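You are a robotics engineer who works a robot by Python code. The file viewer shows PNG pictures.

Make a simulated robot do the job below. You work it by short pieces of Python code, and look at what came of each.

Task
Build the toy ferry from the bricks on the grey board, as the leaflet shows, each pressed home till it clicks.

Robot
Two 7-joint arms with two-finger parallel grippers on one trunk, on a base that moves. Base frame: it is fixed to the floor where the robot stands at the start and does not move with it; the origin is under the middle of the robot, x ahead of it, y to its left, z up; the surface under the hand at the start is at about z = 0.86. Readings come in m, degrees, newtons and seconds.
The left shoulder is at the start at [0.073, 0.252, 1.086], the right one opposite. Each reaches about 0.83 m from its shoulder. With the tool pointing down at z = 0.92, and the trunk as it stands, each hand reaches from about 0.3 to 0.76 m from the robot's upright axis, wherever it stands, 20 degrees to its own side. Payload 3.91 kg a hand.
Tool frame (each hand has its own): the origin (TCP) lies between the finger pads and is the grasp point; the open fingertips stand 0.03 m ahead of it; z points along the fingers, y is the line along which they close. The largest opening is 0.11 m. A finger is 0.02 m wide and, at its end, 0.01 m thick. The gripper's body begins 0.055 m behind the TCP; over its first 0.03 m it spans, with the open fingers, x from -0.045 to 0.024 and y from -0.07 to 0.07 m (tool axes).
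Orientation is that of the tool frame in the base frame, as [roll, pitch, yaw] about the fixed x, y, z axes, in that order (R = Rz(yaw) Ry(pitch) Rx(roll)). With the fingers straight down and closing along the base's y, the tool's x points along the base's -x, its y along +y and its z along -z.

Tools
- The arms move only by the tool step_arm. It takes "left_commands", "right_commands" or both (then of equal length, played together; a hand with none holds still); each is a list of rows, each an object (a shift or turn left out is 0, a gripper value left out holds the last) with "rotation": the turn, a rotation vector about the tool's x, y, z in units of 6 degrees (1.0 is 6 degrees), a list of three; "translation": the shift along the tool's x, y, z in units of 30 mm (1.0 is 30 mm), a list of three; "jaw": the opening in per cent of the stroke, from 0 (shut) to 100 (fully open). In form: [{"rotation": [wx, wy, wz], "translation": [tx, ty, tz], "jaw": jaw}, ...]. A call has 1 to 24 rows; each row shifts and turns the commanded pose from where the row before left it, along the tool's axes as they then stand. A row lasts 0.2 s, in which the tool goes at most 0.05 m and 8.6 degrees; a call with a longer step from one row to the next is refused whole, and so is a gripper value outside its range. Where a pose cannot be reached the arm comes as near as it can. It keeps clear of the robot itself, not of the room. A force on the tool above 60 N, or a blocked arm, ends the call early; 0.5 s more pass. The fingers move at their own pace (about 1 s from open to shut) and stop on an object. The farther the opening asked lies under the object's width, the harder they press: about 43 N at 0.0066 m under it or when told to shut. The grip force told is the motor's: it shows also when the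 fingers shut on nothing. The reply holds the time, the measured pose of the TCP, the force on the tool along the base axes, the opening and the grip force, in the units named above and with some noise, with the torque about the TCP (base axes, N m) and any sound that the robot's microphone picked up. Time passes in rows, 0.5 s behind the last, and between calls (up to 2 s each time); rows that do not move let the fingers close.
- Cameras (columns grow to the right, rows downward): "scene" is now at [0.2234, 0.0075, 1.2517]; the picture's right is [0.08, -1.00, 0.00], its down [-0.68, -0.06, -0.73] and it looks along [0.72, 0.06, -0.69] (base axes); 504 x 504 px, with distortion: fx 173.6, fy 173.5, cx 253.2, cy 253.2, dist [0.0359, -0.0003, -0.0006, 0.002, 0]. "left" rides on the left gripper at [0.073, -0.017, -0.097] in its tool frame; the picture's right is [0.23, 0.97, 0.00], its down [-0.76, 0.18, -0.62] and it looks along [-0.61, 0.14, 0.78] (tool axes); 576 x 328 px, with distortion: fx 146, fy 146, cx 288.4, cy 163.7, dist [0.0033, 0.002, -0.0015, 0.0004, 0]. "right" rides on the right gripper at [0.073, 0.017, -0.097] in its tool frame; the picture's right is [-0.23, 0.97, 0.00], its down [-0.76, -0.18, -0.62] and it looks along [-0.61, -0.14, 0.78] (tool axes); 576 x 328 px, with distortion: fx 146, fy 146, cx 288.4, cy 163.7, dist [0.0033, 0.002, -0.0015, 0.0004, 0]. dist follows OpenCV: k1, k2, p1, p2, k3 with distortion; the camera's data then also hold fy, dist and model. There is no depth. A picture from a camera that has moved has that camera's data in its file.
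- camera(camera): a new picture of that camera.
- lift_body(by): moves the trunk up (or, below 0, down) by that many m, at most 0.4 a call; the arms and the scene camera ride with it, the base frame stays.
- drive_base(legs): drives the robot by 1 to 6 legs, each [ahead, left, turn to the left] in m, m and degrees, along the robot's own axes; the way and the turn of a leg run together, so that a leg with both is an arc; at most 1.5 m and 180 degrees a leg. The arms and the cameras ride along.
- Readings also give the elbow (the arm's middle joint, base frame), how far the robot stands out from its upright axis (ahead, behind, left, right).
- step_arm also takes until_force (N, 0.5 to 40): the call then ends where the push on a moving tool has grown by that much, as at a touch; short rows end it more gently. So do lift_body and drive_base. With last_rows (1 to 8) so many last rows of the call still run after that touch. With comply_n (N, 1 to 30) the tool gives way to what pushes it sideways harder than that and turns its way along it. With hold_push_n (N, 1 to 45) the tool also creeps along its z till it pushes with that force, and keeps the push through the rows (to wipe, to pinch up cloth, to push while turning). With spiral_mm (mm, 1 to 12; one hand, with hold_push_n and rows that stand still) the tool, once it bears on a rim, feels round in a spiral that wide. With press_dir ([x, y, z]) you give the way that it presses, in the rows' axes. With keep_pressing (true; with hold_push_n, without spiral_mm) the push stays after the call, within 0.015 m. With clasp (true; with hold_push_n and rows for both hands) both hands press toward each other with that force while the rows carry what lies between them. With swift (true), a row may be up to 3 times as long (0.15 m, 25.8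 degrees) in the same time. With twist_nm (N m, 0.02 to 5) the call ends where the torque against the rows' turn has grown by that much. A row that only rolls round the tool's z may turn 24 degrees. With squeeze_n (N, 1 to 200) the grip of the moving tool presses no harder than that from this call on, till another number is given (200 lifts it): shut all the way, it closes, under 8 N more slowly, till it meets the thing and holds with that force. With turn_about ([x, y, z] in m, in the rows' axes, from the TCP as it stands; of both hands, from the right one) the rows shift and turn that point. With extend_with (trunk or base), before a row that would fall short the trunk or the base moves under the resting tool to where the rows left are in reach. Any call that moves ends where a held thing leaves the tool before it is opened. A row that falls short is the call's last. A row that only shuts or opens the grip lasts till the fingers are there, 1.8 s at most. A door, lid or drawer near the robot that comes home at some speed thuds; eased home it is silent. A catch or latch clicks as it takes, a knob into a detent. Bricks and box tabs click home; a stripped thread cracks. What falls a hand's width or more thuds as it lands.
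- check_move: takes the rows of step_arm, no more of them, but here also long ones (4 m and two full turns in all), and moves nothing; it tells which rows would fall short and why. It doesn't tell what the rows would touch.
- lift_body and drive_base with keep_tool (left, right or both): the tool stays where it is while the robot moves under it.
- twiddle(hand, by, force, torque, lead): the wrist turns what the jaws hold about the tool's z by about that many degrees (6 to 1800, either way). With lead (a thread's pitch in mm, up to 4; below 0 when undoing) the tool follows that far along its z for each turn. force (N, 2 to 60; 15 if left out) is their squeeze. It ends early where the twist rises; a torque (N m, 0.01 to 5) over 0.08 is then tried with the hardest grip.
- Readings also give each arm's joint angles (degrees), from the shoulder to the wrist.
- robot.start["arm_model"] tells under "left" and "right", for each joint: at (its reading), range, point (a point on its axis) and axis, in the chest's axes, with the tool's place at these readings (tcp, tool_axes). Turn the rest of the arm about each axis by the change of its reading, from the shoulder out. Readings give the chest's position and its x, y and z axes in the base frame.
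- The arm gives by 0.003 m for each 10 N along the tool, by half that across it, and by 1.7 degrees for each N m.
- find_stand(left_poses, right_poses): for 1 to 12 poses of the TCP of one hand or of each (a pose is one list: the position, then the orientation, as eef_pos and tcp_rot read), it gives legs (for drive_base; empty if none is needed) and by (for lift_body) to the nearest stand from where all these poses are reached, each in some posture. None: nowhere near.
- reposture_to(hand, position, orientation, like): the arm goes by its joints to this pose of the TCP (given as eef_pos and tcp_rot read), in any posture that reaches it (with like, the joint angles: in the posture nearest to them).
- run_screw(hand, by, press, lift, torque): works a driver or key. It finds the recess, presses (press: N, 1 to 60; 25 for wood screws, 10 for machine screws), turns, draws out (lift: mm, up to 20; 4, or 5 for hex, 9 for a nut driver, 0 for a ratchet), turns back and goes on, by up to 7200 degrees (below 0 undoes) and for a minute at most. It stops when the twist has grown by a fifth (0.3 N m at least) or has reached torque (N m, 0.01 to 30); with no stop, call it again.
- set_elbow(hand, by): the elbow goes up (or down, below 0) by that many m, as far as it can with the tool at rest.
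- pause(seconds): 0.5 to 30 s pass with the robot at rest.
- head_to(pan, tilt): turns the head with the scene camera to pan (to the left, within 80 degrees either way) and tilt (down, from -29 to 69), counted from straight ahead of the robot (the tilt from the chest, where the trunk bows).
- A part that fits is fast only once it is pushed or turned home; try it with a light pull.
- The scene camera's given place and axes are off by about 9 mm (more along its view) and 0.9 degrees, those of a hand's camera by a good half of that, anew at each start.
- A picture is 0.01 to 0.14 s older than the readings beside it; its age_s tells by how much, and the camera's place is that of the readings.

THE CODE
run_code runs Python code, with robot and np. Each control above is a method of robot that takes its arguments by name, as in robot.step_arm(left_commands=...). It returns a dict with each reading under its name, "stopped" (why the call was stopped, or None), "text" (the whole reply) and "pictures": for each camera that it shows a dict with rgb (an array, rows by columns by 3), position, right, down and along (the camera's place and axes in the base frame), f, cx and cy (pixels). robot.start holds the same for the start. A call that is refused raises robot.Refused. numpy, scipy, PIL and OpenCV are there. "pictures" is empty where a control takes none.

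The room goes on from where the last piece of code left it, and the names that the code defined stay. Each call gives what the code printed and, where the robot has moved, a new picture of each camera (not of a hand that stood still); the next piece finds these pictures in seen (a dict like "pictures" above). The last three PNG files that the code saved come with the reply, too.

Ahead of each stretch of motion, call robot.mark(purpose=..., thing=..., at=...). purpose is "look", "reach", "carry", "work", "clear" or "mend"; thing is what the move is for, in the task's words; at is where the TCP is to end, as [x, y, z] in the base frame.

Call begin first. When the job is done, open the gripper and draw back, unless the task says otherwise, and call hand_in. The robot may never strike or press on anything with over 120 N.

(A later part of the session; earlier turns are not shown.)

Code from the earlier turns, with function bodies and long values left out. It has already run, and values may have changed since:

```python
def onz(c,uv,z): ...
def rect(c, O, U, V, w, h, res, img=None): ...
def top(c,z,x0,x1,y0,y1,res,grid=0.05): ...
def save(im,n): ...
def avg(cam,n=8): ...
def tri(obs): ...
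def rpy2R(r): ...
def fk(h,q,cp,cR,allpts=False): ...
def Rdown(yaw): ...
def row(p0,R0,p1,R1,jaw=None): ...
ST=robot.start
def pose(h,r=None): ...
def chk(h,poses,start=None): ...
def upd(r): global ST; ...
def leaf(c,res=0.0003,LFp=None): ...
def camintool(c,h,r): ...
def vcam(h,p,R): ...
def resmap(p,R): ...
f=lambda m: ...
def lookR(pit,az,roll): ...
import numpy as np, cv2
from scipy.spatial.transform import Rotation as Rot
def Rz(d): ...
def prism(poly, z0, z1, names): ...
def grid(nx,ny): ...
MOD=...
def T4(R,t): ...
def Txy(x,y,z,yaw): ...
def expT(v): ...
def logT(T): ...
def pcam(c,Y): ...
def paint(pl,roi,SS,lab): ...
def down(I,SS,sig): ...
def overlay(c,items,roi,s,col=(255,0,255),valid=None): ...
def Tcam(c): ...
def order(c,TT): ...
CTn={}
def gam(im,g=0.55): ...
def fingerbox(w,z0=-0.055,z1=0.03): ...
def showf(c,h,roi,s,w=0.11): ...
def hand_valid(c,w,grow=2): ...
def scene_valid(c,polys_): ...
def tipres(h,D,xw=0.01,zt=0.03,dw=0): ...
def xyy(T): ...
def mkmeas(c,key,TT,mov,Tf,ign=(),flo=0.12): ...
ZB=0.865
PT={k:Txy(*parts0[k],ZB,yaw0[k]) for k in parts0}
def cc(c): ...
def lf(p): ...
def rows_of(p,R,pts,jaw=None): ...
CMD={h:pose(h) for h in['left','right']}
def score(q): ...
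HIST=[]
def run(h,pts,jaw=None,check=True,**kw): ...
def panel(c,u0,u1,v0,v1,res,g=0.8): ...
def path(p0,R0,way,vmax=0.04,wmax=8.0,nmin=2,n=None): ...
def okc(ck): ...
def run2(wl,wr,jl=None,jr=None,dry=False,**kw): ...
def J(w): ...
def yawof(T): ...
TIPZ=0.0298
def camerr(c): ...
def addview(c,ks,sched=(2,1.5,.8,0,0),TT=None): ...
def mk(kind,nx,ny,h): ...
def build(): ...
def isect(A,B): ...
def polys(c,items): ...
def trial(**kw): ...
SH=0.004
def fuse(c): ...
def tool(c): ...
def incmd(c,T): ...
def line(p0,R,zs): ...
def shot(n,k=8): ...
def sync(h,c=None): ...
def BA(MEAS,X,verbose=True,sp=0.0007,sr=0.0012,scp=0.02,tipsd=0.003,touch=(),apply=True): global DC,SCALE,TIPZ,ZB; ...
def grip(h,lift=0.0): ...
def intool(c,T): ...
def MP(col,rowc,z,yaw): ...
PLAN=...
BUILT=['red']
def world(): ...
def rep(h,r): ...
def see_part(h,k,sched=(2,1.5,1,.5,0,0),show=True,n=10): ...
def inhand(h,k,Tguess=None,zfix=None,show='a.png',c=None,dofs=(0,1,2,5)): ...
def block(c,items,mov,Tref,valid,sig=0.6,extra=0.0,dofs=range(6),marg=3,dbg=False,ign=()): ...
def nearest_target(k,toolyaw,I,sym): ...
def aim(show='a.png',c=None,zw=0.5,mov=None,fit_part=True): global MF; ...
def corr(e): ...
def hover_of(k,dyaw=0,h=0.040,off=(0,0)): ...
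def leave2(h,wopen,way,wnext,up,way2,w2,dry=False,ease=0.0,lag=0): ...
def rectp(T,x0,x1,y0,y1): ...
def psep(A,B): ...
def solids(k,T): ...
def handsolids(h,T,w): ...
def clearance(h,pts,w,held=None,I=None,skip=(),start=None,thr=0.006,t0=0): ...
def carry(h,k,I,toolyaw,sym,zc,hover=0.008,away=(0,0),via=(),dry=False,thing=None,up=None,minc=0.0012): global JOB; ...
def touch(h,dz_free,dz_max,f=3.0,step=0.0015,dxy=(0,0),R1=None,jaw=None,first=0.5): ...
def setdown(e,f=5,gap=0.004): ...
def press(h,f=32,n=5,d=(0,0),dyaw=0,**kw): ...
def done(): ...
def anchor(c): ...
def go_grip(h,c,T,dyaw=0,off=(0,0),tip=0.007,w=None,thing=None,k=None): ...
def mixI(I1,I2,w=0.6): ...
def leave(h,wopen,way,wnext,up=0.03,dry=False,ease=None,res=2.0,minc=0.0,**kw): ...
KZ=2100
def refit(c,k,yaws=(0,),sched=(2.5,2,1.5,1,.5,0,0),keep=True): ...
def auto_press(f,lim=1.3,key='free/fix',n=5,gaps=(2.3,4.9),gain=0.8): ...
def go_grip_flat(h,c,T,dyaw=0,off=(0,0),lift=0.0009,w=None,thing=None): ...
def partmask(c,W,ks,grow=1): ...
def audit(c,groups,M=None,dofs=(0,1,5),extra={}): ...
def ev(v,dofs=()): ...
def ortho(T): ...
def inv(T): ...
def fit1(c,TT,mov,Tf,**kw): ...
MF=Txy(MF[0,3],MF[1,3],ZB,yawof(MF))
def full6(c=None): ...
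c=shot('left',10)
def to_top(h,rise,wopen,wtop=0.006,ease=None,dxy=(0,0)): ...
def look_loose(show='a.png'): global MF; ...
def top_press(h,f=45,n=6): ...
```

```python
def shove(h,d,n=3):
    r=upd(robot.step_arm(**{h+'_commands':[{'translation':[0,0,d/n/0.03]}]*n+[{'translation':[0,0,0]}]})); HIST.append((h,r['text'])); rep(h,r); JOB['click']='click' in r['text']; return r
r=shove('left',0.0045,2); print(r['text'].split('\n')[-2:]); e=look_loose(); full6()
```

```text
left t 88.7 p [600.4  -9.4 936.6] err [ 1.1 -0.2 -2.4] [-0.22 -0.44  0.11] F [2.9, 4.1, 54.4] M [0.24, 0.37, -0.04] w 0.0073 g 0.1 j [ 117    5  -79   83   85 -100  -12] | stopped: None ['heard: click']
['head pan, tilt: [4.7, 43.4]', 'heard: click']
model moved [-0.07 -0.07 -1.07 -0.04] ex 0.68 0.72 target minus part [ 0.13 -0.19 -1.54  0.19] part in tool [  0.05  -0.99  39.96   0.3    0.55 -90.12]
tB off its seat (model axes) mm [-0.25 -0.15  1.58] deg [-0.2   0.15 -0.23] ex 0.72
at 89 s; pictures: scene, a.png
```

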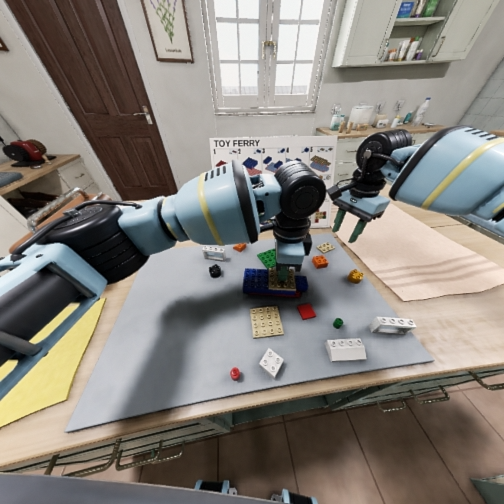

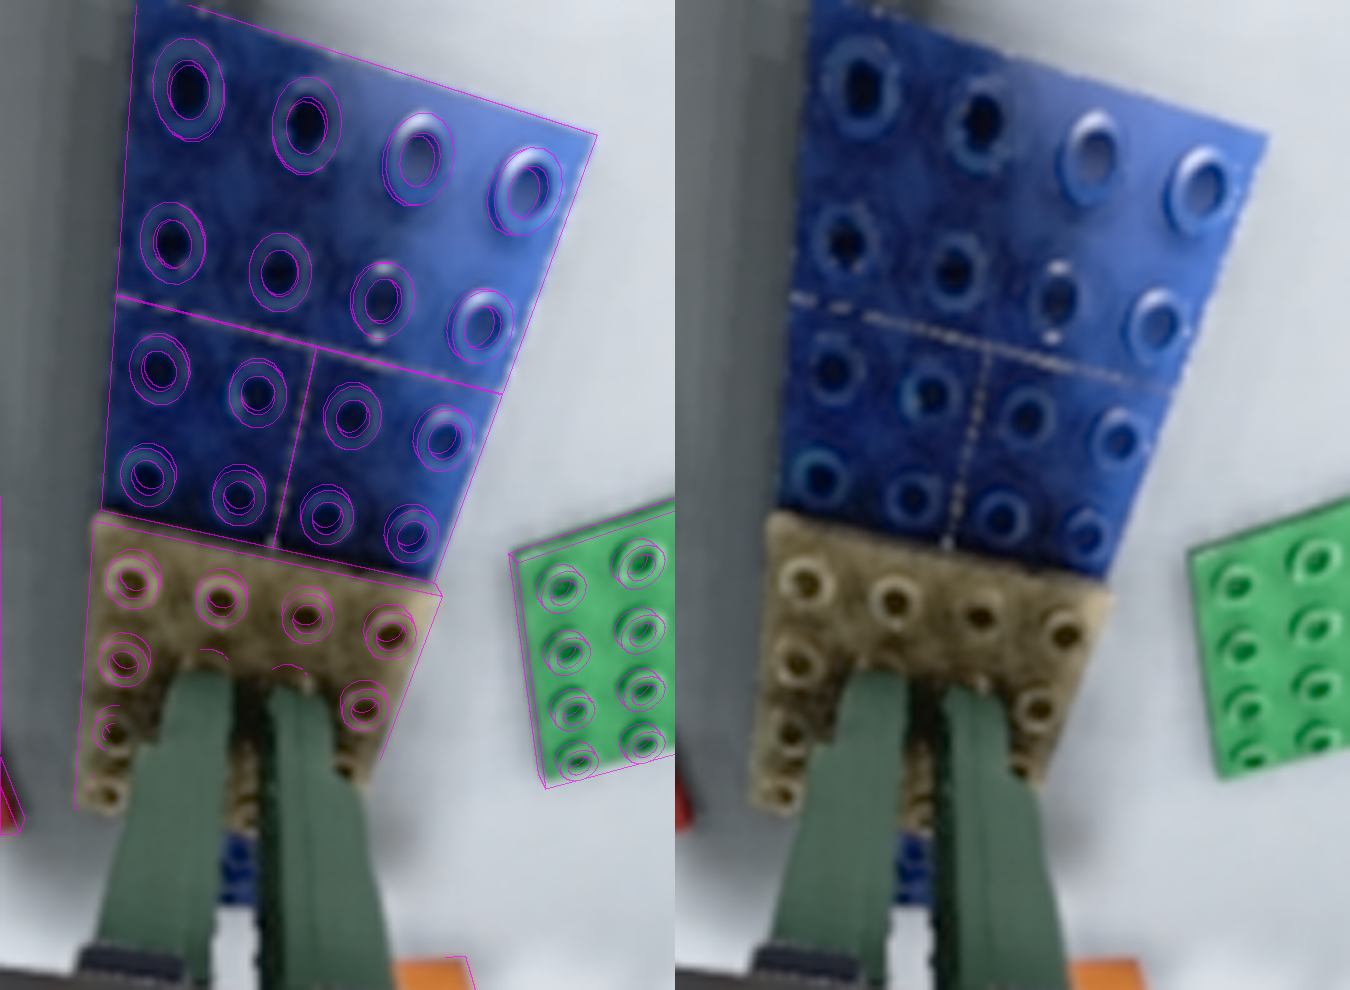

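```python
e=look_loose(); full6(); print(JOB['c']['raw']@inv(CTn['left']))
S9=shot('scene',4); R9=shot('right',6)
A=cv2.resize(gam(S9['rgb'][260:305,235:315],0.6),None,fx=16,fy=16,interpolation=cv2.INTER_CUBIC); save(A,'b.png')
```

```text
model moved [ 0.04 -0.   -1.04  0.03] ex 0.68 0.72 target minus part [ 0.18 -0.15 -1.42  0.24] part in tool [  0.    -1.    40.05   0.3    0.55 -90.14]
tB off its seat (model axes) mm [-0.35 -0.23  1.44] deg [-0.3   0.54 -0.3 ] ex 0.72
[[-0.0103  0.9999  0.0107  0.5996]
 [ 0.9999  0.0104 -0.0069 -0.0089]
 [-0.007   0.0106 -0.9999  0.9355]
 [ 0.      0.      0.      1.    ]]
at 89 s; pictures: a.png, b.png
```

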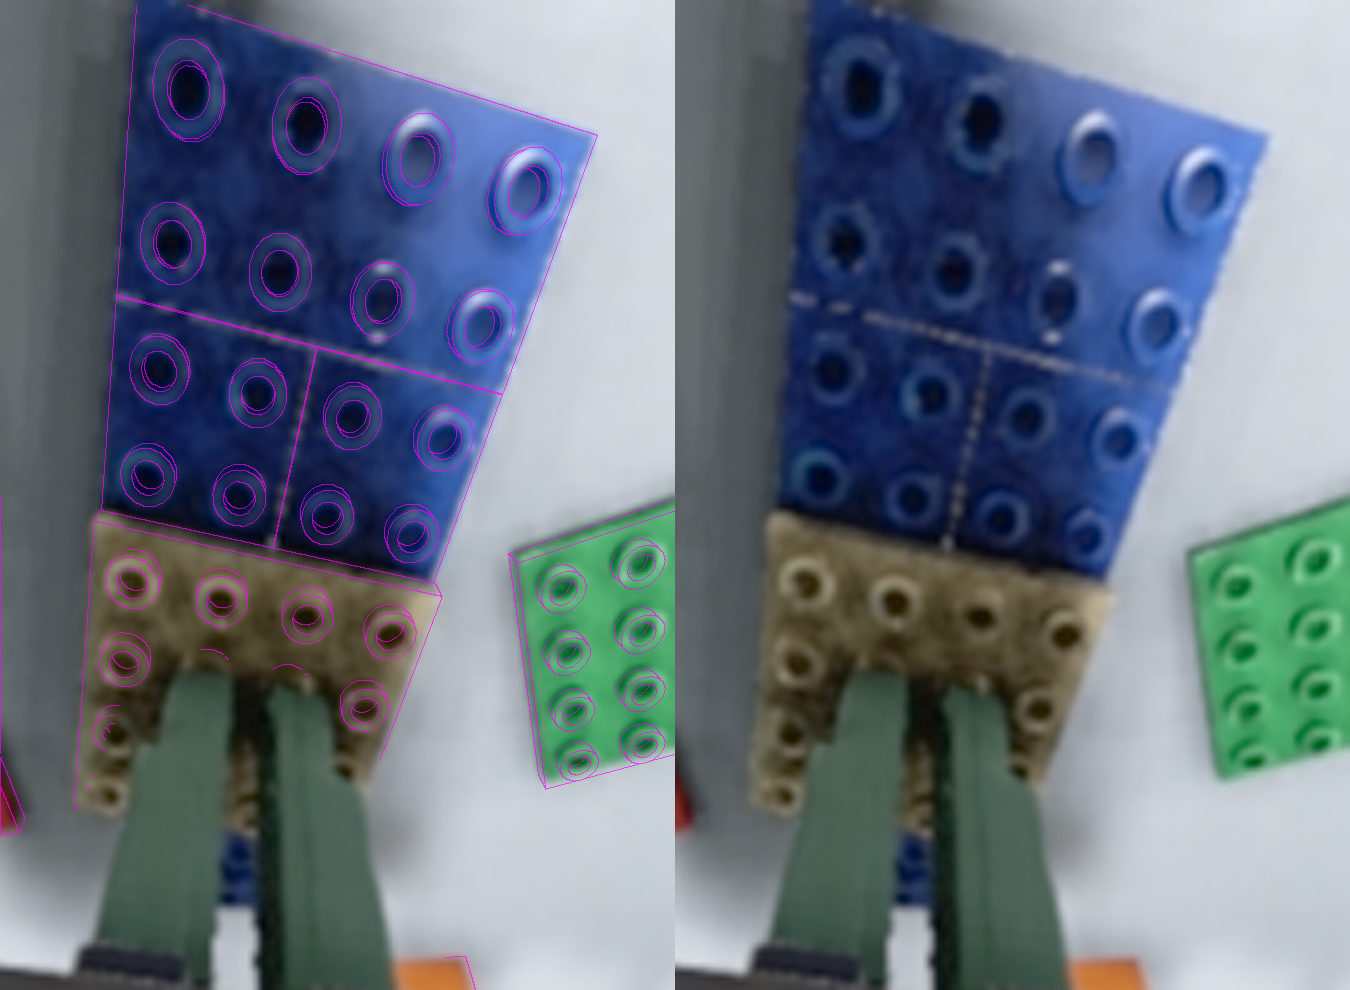

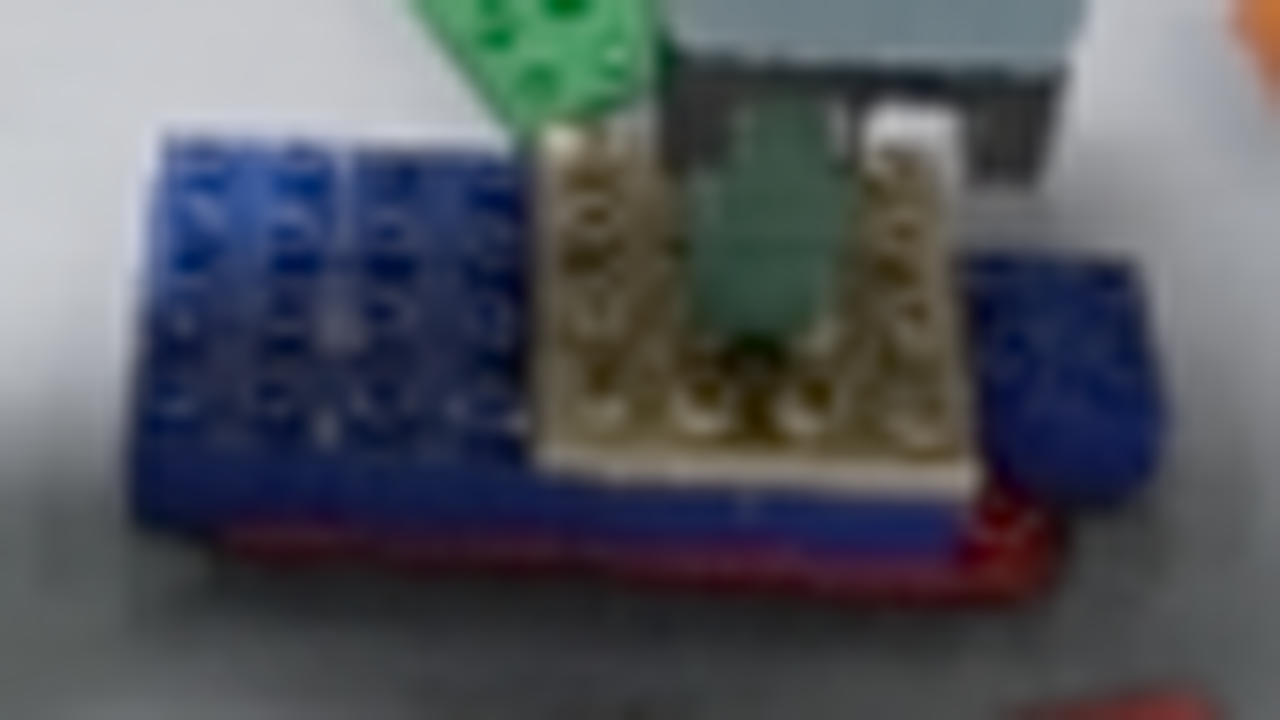

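```python
def rise(h,way,wnext,up=0.02,dry=False,k0=None):
    """from a press with free fingers: one flowing move up and on"""
    p,R=CMD[h]; p=np.r_[p[:2],tool(JOB['c'])[2,3]]; deep=max(ST[h+'_ft_force'][2],0)/KZ; p0=p-[0,0,deep]
    pts=path(p0,R,[(p+[0,0,up],R,0.025)]+way); n=len(pts)
    k0=next(i for i,(q,_) in enumerate(pts) if q[2]-p[2]>0.006)+1; w0=ST[h+'_grip_width']; ws=([w0]*k0+[wnext]*n)[:n]
    print(n,'rows; near:',clearance(h,pts,ws,start=(p0,R),thr=0.005,t0=k0))
    rows=rows_of(p0,R,pts,[J(w) for w in ws])
    for q in rows[:k0]: q.pop('jaw')
    ck=robot.check_move(**{h+'_commands':rows})
    if not okc(ck): raise RuntimeError(ck['text'])
    r=upd(robot.step_arm(**{h+'_commands':rows})); CMD[h]=pts[-1]; HIST.append((h,r['text'])); rep(h,r); return r
done()
hv=hover_of('tA',90,h=0.034)
robot.mark(purpose='reach',thing='tan 4x4 plate',at=hv[0].tolist())
r=rise('left',[(hv[0]+[0.008,0,0.02],hv[1]),(hv[0],hv[1],0.02)],0.076,up=0.018)
cL_,TL,TL2=see_part('left','tA')
W=world(); D,b=fit1(cL_,W,BUILT,MF,sched=(1.5,1,.5,0,0)); MF=Txy(*(D@MF)[:2,3],ZB,yawof(D@MF)); W=world()
D,b=fit1(cL_,W,BUILT,MF,dofs=(0,1,2,5),sched=(.5,0,0)); M2=D@MF; print(xyy(M2),b['ex']); W.update({k:M2@PLAN[k] for k in BUILT})
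x0,y0,x1,y1=b['roi']; roi=(max(x0-5,0),max(y0-5,0),min(x1+5,576),min(y1+5,210)); c2=dict(cL_); c2['rgb']=gam(cL_['rgb'],0.7)
save(np.hstack([overlay(c2,order(cL_,W),roi,5,valid=cL_['valid']),overlay(c2,[],roi,5)]),'b.png')
```

```text
7 rows; near: {}
left t 90.5 p [498.4  25.2 933.8] err [-0.1 -0.6  0.2] [-0.06 -0.22 -0.27] F [0.3, 0.4, 0.8] M [0.03, -0.02, -0.01] w 0.0762 g 0.0 j [119  14 -81 110  91 -99  18] | stopped: None []
tA moved [-0.4  0.2  0.   0.1] free z [-0.1  0.3  0.9 -0. ] rms 5.1 5.0 in tool [  0.97  -0.72  64.13   0.22   0.22 -89.71] cmd err [ 0.2 -0.4  0.6]
[598.471    6.2825 870.001  -89.5397] 0.9059386763883273
at 90 s; pictures: scene, left, a.png, b.png
```

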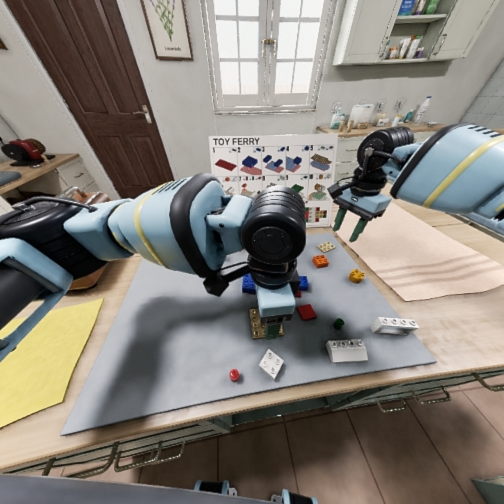

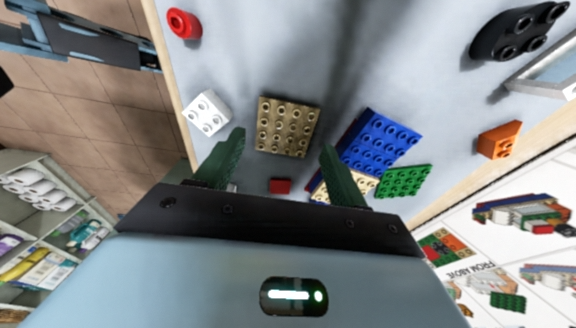

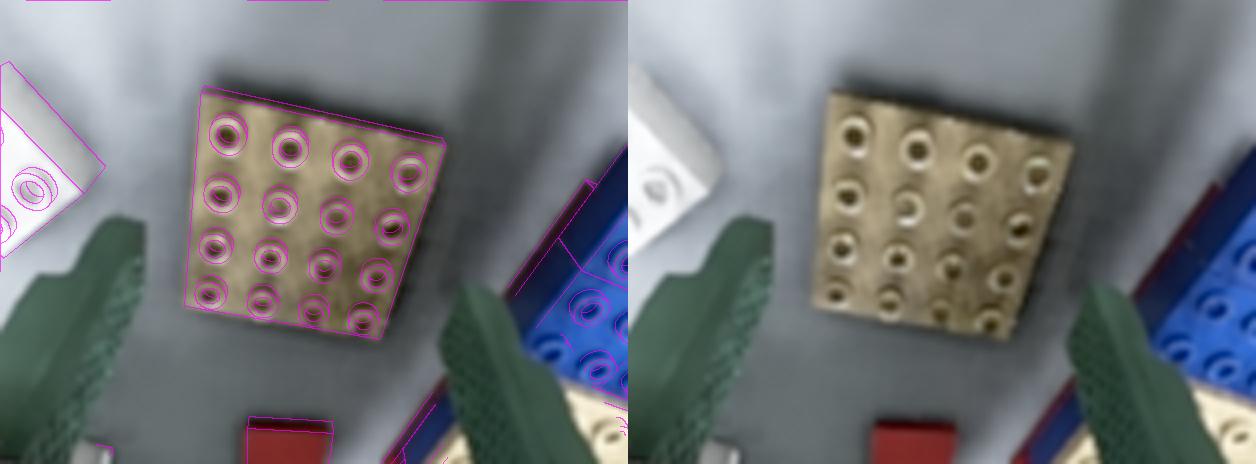

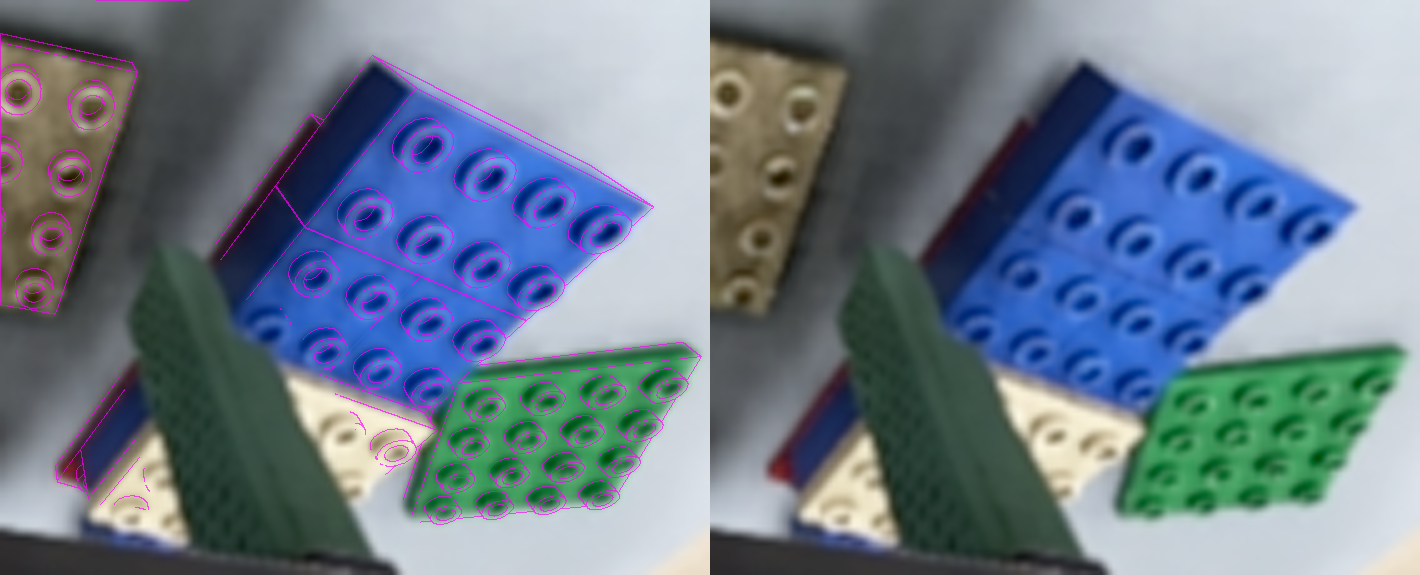

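```python
refit(cL_,'rr'); refit(cL_,'w22'); refit(cL_,'rt')
r=go_grip_flat('left',cL_,TL,90,thing='tan 4x4 plate')
cg,I1,I2=inhand('left','tA',show=None); anchor(cg)
assert 0.060<r['left_grip_width']<0.065
Ia=ortho(mixI(I1,I2,0.5))
r=carry('left','tA',Ia,90,90,0.048,away=(-0.002,0),thing='tan 4x4 plate',up=0.048)
E=aim()
```

```text
rr [(np.float64(0.92), [396.9, 77.5, -33.2])]
w22 [(np.float64(0.88), [418.3, 14.7, 58.0])]
rt [(np.float64(0.95), [528.4, -65.3, 19.2])]
4 rows; near: {}
left t 93.0 p [498.4  27.8 900.1] err [0.3 1.8 6.4] [0.08 0.12 0.17] F [-0.5, 0.2, 0.1] M [-0.01, 0.03, -0.01] w 0.0761 g 0.0 j [116  14 -84 111  87 -97  18] | stopped: stopped in row 7 (left hand): the force on the tool changed by as much as was asked; the commanded pose now lies on the row's line, as far along as the tool got []
left t 94.0 p [497.5  25.7 900. ] err [-0.6 -0.3 -1. ] [0.08 0.12 0.17] F [-0.4, 0.5, -0.3] M [0.01, 0.05, 0.01] w 0.0625 g 42.7 j [116  14 -83 111  87 -97  18] | stopped: None []
tA z fixed [  0.09  -0.    30.02  -0.1   -0.05 -90.13] rms 5.0 | free [ -0.1    0.03  30.4   -0.1   -0.05 -90.13] rms 5.0
7 rows; near: {('part', 'tB'): (np.float64(2.3), 6), ('tip', 'bD'): (np.float64(4.2), 6), ('tip', 'bC'): (np.float64(4.2), 6), ('tip', 'bA'): (np.float64(4.2), 6), ('part', 'bA'): (np.float64(4.0), 6), ('part', 'bD'): (np.float64(4.0), 6), ('part', 'bC'): (np.float64(4.0), 6)}
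left t 95.9 p [599.   57.5 933.8] err [ 0.9  1.3 -0. ] [-0.    0.15  0.11] F [0.7, 0.8, -0.6] M [0.01, 0.03, 0.05] w 0.0625 g 42.6 j [119  16 -80  93  89 -99 -12] | stopped: None []
model moved [-0.27  0.66  0.    0.19] free z [-0.03  0.25  0.38 -0.03] ex 0.87 | part [ -0.06   0.03  30.21  -0.1   -0.05 -90.13] [ -0.13   0.04  30.34 -90.14] ex 0.77
   fix/fix target minus part [-1.24 -2.54 -8.59  0.07]
   free/fix target minus part [-1.24 -2.29 -8.22  0.05]
   free/free target minus part [-1.25 -2.22 -8.09  0.05]
at 96 s; pictures: scene, left, a.png
```

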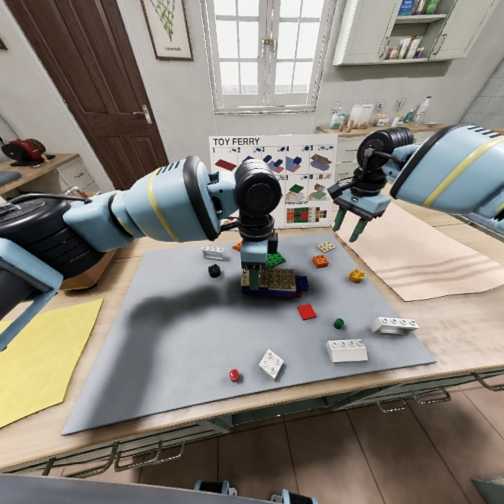

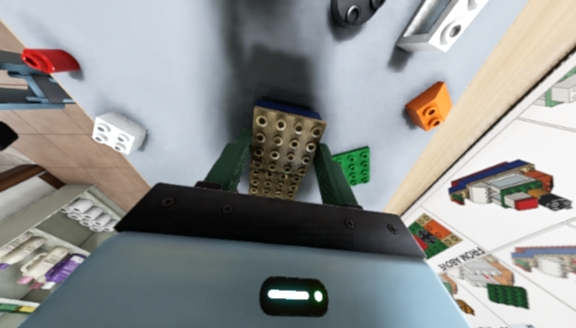

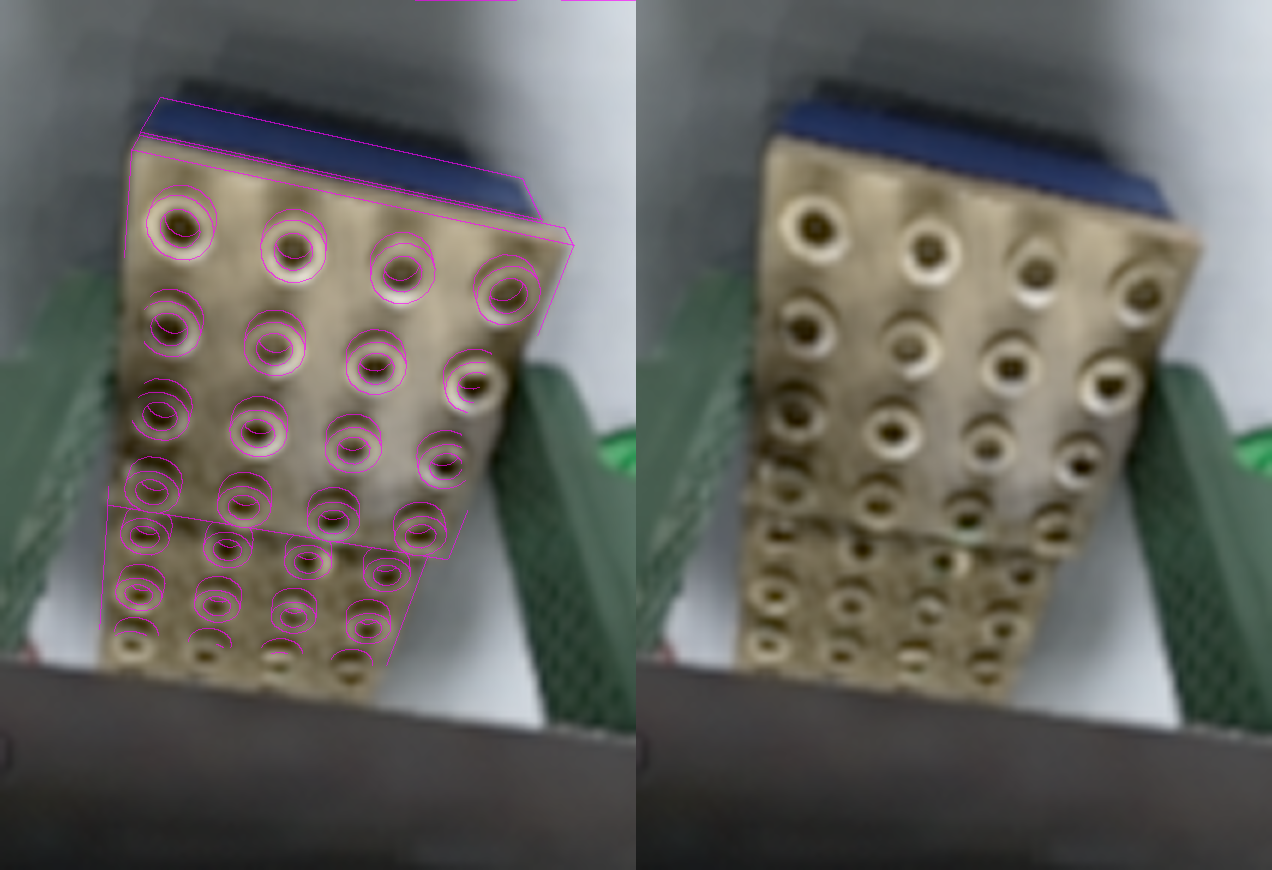

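```python
E=setdown([-1.25,-2.0,-8.2,0.05])
e=E['free/fix']
if 2.8<-e[2]<5.2 and np.hypot(*e[:2])<1.2:
    r=press('left',25,4,d=e[:2]*0.8,dyaw=e[3]*0.8); c=shot('left',10); aim(c=c)
    r=to_top('left',0.015,0.072); e=look_loose()
```

```text
left t 97.7 p [598.   54.2 929.6] err [ 1.2 -0.   0. ] [-0.1   0.05  0.16] F [1.2, 0.7, 0.9] M [-0.04, -0.05, -0.02] w 0.0625 g 42.9 j [118  16 -81  94  88 -99 -12] | stopped: stopped in row 6 (left hand): the force on the tool changed by as much as was asked; the commanded pose now lies on the row's line, as far along as the tool got []
over seat by 3.0
model moved [ 0.2  -0.67  0.    0.19] free z [ 0.09 -0.6  -0.98 -0.01] ex 0.87 | part [ -0.08   0.03  30.21  -0.1   -0.05 -90.15] [ -0.15   0.04  30.34 -90.15] ex 0.78
   fix/fix target minus part [-0.19 -0.12 -3.36  0.22]
   free/fix target minus part [-0.09 -0.72 -4.34  0.21]
   free/free target minus part [-0.11 -0.65 -4.21  0.21]
left t 98.7 p [597.8  54.2 929.1] err [ 1.1  0.5 -0.1] [-0.19 -0.35 -0.01] F [0.3, 2.8, 24.2] M [0.06, 0.09, 0.0] w 0.0625 g 42.8 j [118  16 -81  93  88 -99 -12] | stopped: None []
model moved [ 0.44 -0.68 -0.   -0.13] free z [-0.02  0.21  0.28  0.01] ex 0.87 | part [ -0.08   0.04  30.21  -0.1   -0.05 -90.14] [ -0.21   0.07  30.43 -90.15] ex 0.77
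   fix/fix target minus part [ 0.02 -0.84 -4.15  0.05]
   free/fix target minus part [-0.02 -0.63 -3.87  0.06]
   free/free target minus part [-0.04 -0.5  -3.66  0.07]
left t 101.0 p [597.2  53.6 945.4] err [ 0.5 -0.1  0.4] [0.2  0.25 0.09] F [-0.8, -1.7, -0.1] M [-0.01, 0.0, -0.02] w 0.006 g 0.0 j [ 119   15  -79   93   89 -101  -12] | stopped: None []
model moved [-0.03  0.68 -0.13 -0.04] ex 0.94 0.82 target minus part [ 0.23 -0.45 -3.56  0.17] part in tool [ -0.08   0.98  45.8   -0.27  -0.3  -90.3 ]
at 101 s; pictures: scene, left, a.png
```

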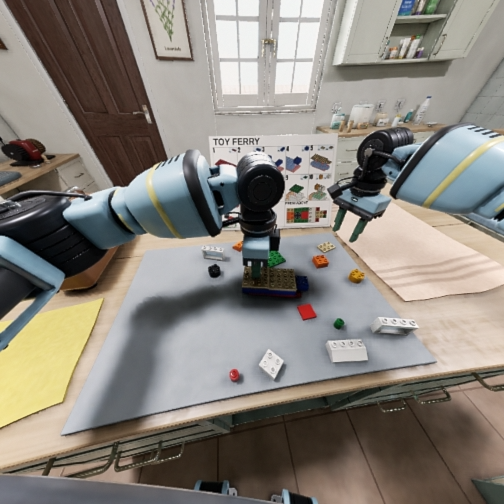

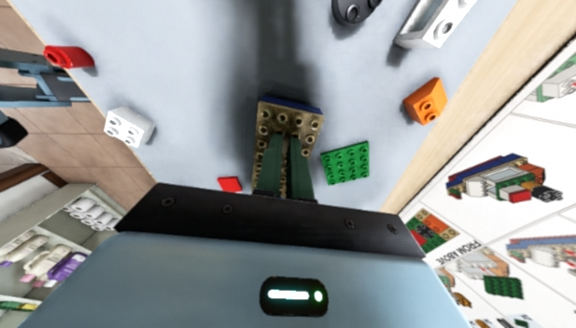

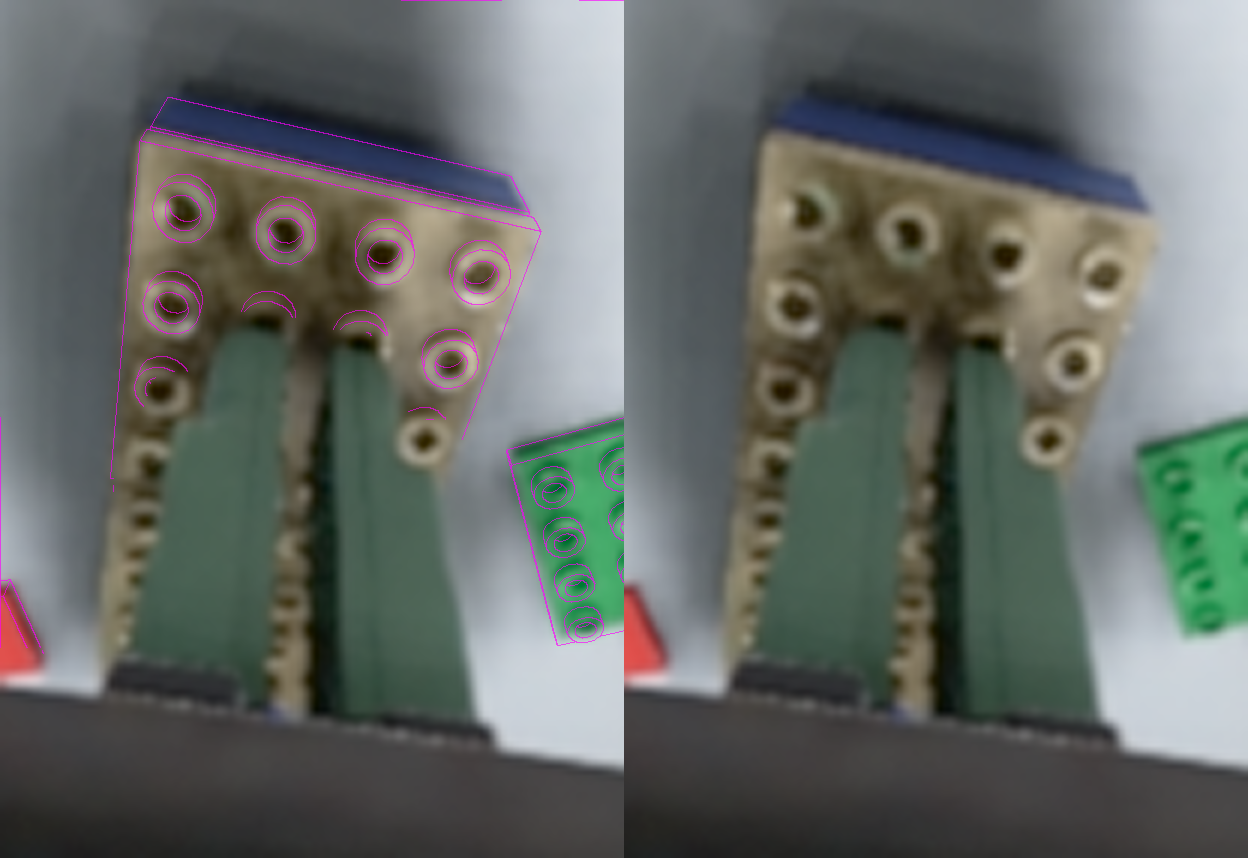

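```python
anchor(JOB['c'])
r=top_press('left',45,6); e=look_loose(show=None); print('z',tool(JOB['c'])[2,3])
if not JOB['click']:
    r=shove('left',0.004,2)
e=look_loose(); print('z',tool(JOB['c'])[2,3])
```

```text
left t 102.6 p [596.9  53.7 935.6] err [-1.1 -1.  -4.4] [-0.36 -0.61 -0.1 ] F [0.1, 4.9, 40.5] M [0.12, 0.15, -0.17] w 0.0059 g 0.0 j [ 118   16  -80   93   88 -100  -12] | stopped: None ['heard: click']
model moved [0.4  0.02 1.01 0.02] ex 0.94 0.82 target minus part [ 0.17 -0.    1.15  0.32] part in tool [  0.14   0.45  39.94   0.11   0.26 -90.37]
z 0.9354131757435948
model moved [-0.01 -0.05  0.33  0.1 ] ex 0.94 0.82 target minus part [ 0.08 -0.05  0.46  0.43] part in tool [  0.14   0.45  39.94   0.11   0.26 -90.38]
z 0.9354131757435948
at 103 s; pictures: scene, left, a.png
```

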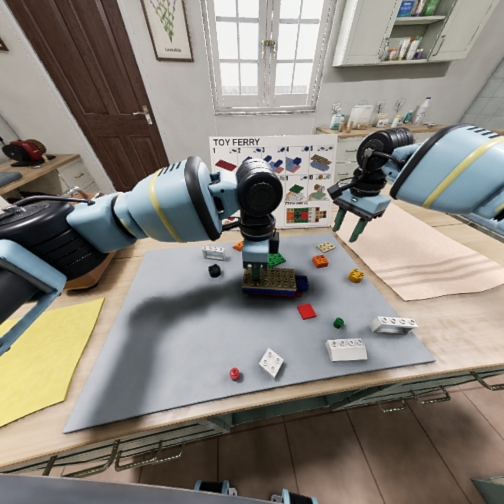

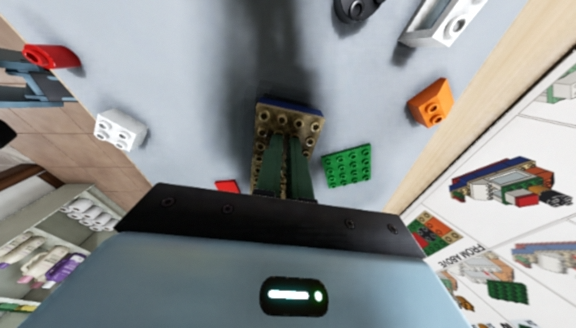

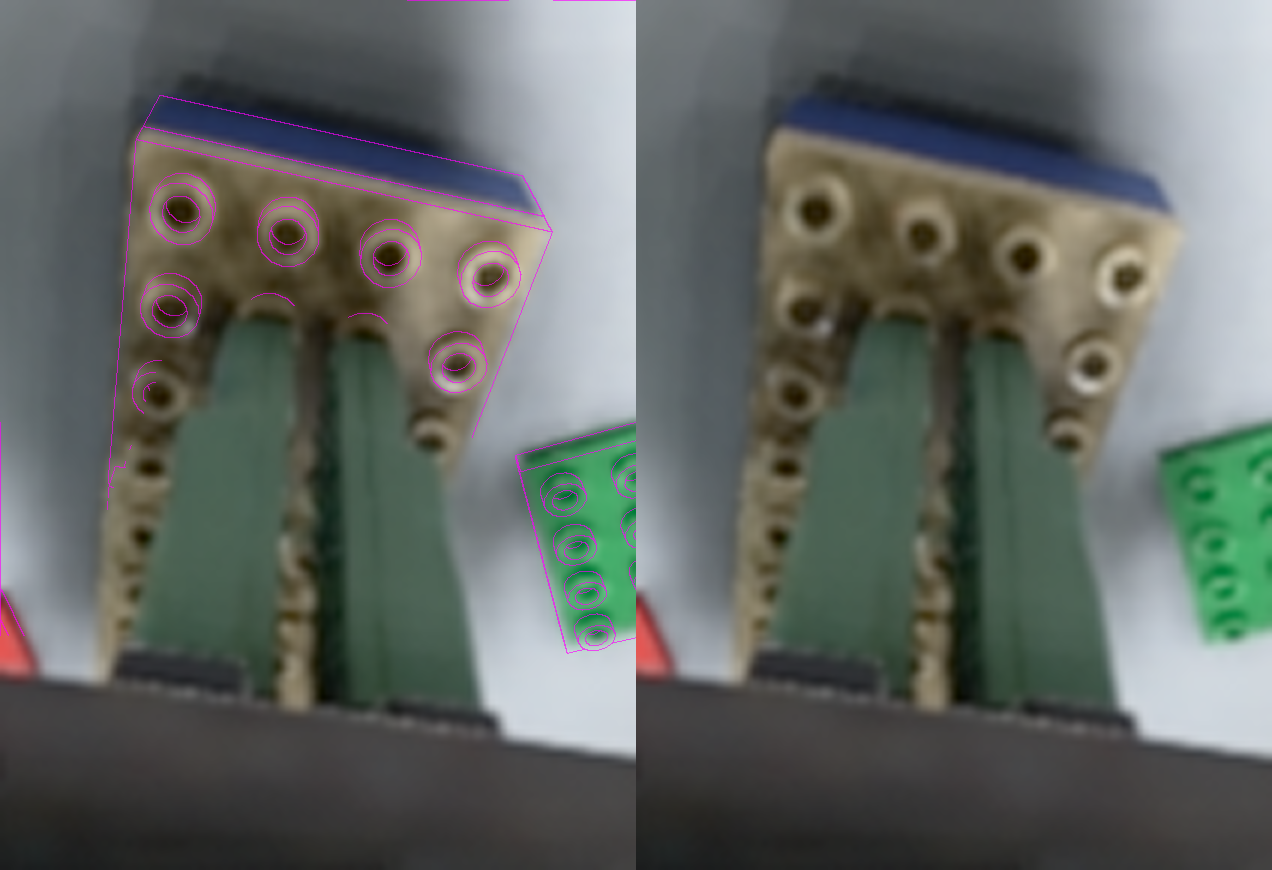

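```python
done()
pk=np.array([0.68,0.27,0.975]); Rk=Rdown(62)
robot.mark(purpose='clear',thing='tan 4x4 plate',at=pk.tolist())
r=rise('left',[(pk,Rk)],0.046,up=0.03)
cR_,TR,TR2=see_part('right','t23'); refit(cR_,'o22'); refit(cR_,'yr',(0,30,60))
```

```text
9 rows; near: {}
left t 104.9 p [680.1 271.  974.2] err [ 0.1  1.  -0.8] [ 0.09 -0.05  0.2 ] F [1.0, 0.2, -1.1] M [0.03, 0.02, -0.03] w 0.0455 g 0.0 j [ 123   39  -80   85   91 -102  -71] | stopped: None []
t23 moved [-0.7  0.4 -0.  -0. ] free z [-0.   0.   0.1 -0. ] rms 5.5 5.5 in tool [ 29.38  20.49  82.58   0.11  -0.28 179.98] cmd err [0.2 0.2 0.3]
o22 [(np.float64(0.88), [685.5, -123.7, 16.1])]
yr [(np.float64(0.9), [636.6, -204.2, 132.5]), (np.float64(0.9), [636.6, -204.2, 42.6]), (np.float64(0.81), [636.5, -204.2, 46.9])]
at 105 s; pictures: scene, left, a.png
```

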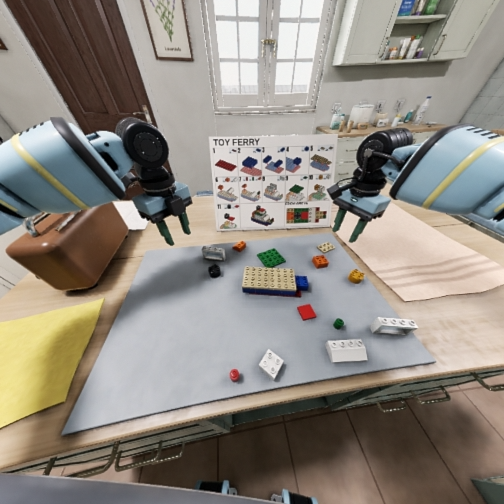

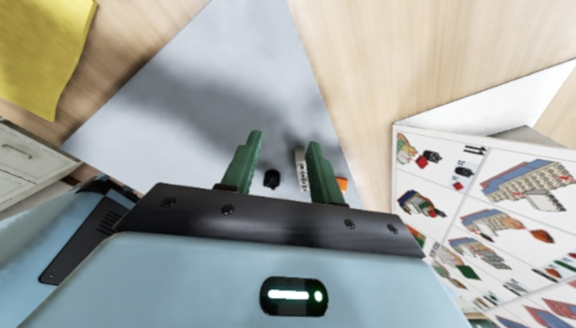

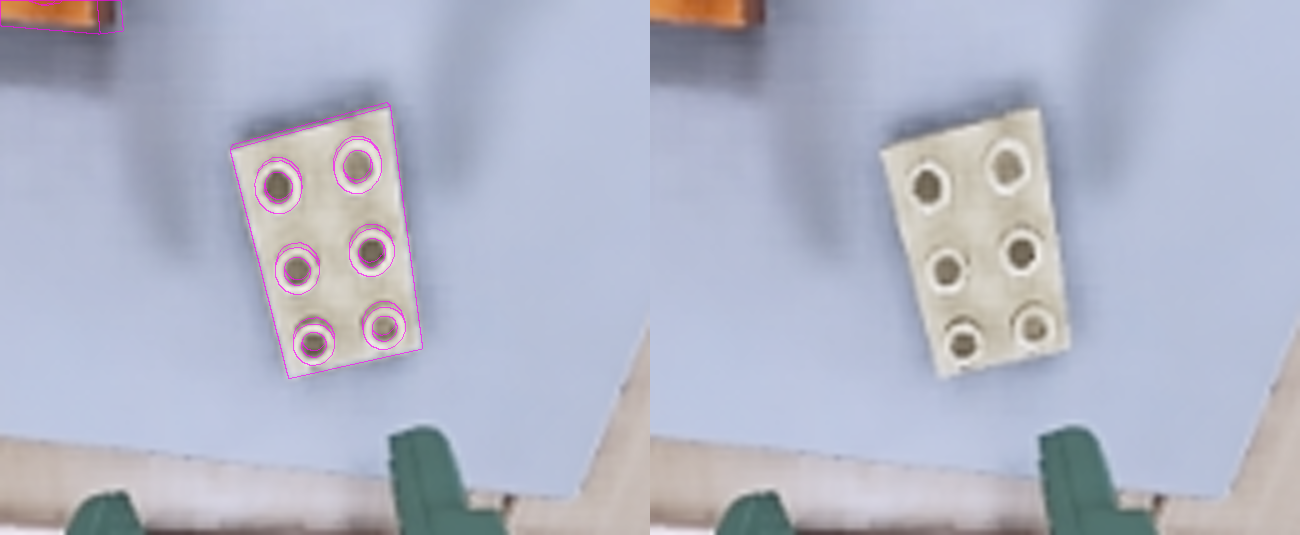

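```python
r=go_grip_flat('right',cR_,TR,180,off=(-0.010,0),lift=0.0011,thing='tan 2x3 plate')
cg,I1,I2=inhand('right','t23',show='b.png'); anchor(cg)
assert 0.028<r['right_grip_width']<0.033
Ia=ortho(mixI(I1,I2,0.5))
r=carry('right','t23',Ia,90,180,0.046,away=(0.002,0),thing='tan 2x3 plate',up=0.042)
E=aim(); audit(JOB['c'],['tA','tB'],dofs=(0,1,2,5),extra={'t23':JOB['P']})
```

```text
6 rows; near: {}
right t 109.1 p [ 751.1 -147.4  901.5] err [-0.3  0.9  7.8] [0.14 0.33 0.27] F [0.2, 0.3, 0.1] M [0.02, -0.01, 0.0] w 0.0483 g 0.1 j [120  22 -88  60 -91  92 -85] | stopped: stopped in row 10 (right hand): the force on the tool changed by as much as was asked; the commanded pose now lies on the row's line, as far along as the tool got []
right t 109.8 p [ 750.9 -148.3  900.4] err [-0.5 -0.  -2.2] [0.14 0.33 0.27] F [0.8, -0.7, -0.2] M [0.01, -0.02, 0.03] w 0.0309 g 43.2 j [120  21 -88  60 -91  92 -85] | stopped: None []
t23 z fixed [ -10.06    0.15   30.44    0.19   -0.29 -179.88] rms 8.7 | free [ -10.22    0.1    30.67    0.19   -0.29 -179.9 ] rms 8.8
8 rows; near: {('part', 'tB'): (np.float64(2.3), 7), ('part', 'bB'): (np.float64(5.6), 7), ('part', 'b22'): (np.float64(4.0), 7), ('tip', 'b22'): (np.float64(4.6), 7)}
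right t 111.9 p [600.1 -58.4 933.4] err [ 0.  -0.6 -0.8] [-0.18 -0.5   0.03] F [-1.2, -0.6, -0.2] M [0.03, 0.03, 0.01] w 0.0309 g 42.5 j [122  26 -86 100 -88  95 -17] | stopped: None []
model moved [-0.14 -0.09  0.   -0.21] free z [-0.11 -0.02 -0.47  0.01] ex 0.85 | part [-10.06   0.09  30.55   0.19  -0.29 179.79] [-10.47  -0.04  31.17 179.81] ex 0.84
   fix/fix target minus part [-0.83  2.72 -7.16  0.16]
   free/fix target minus part [-0.93  2.7  -7.63  0.17]
   free/free target minus part [-0.8   3.11 -7.01  0.15]
['tA'] off plan (model axes) mm [0.05 0.03 0.04] deg [0.   0.   0.01] ex 0.83 last [-0.01  0.01 -0.01  0.25]
['tB'] off plan (model axes) mm [-0.05  0.02  0.2 ] deg [0. 0. 0.] ex 0.85 last [ 0.   -0.   -0.01 -0.03]
at 112 s; pictures: scene, right, b.png, a.png
```

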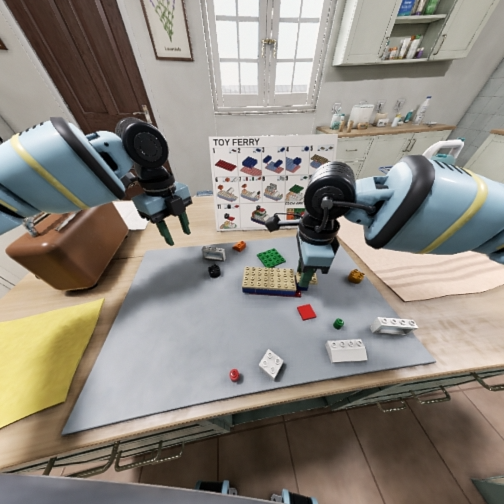

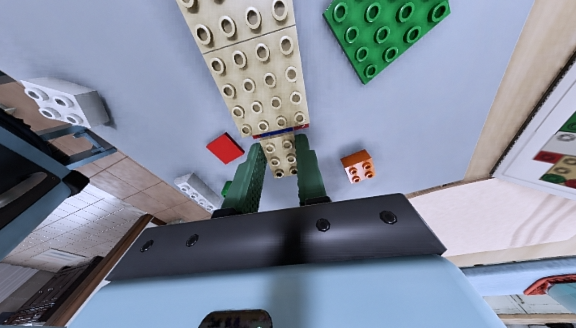

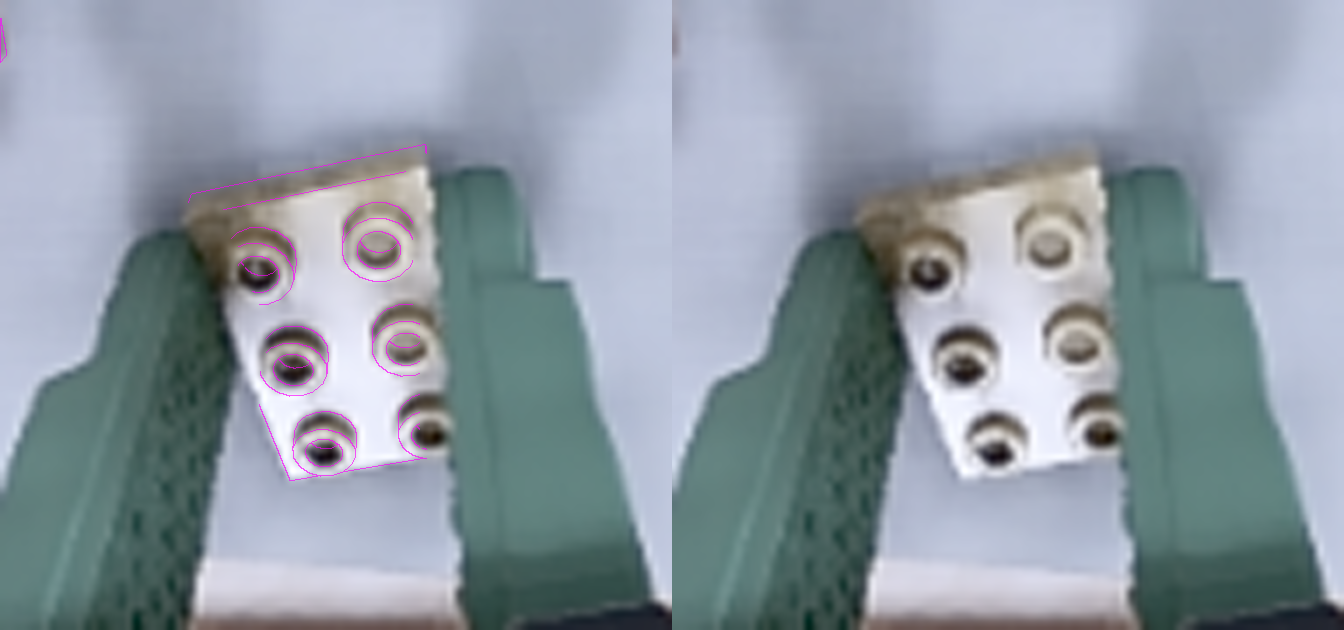

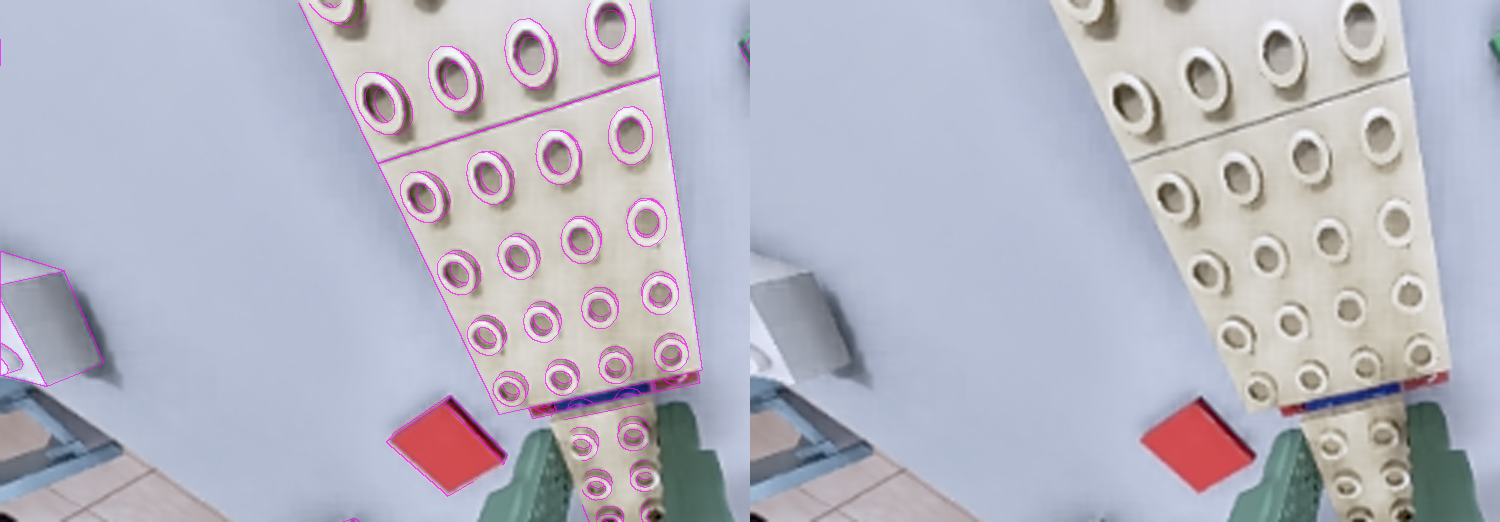

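```python
E=setdown([-0.9,2.6,-7.6,0.17])
if 'click' not in ST['text']: ok=auto_press(18,gaps=(2.0,5.2))
full6()
```

```text
right t 113.7 p [600.  -54.6 929.3] err [0.9 0.6 0. ] [-0.18 -0.5  -0.14] F [0.1, -0.4, -0.4] M [0.02, 0.04, -0.01] w 0.0309 g 43.0 j [123  26 -87 100 -88  94 -17] | stopped: stopped in row 7 (right hand): the force on the tool changed by as much as was asked; the commanded pose now lies on the row's line, as far along as the tool got []
over seat by 3.3
model moved [ 0.97  0.59  0.   -0.26] free z [-0.2  -0.04 -0.91  0.04] ex 0.84 | part [ -9.97   0.1   30.55   0.19  -0.29 179.87] [-10.54  -0.06  31.27 179.81] ex 0.80
   fix/fix target minus part [-0.06 -0.28 -2.83 -0.16]
   free/fix target minus part [-0.21 -0.32 -3.74 -0.12]
   free/free target minus part [-0.05  0.25 -3.03 -0.06]
right t 114.8 p [598.7 -55.5 927.1] err [-0.3 -0.1 -1.9] [-0.08 -0.59 -0.24] F [-1.1, -3.5, 18.4] M [0.0, 0.19, -0.03] w 0.0309 g 43.1 j [123  26 -87 100 -88  93 -17] | stopped: None ['heard: click']
over seat by 1.2
model moved [-1.35 -0.6   0.   -0.08] free z [-0.02 -0.   -0.08  0.01] ex 0.85 | part [-10.03   0.09  30.55   0.19  -0.29 179.95] [-10.16   0.05  30.75 179.97] ex 0.82
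   fix/fix target minus part [-0.25 -0.27 -0.75 -0.23]
   free/fix target minus part [-0.25 -0.28 -0.84 -0.21]
   free/free target minus part [-0.21 -0.15 -0.64 -0.23]
t23 off its seat (model axes) mm [0.19 0.06 0.24] deg [ 0.23 -0.43  0.15] ex 0.82
at 115 s; pictures: scene, right, a.png
```

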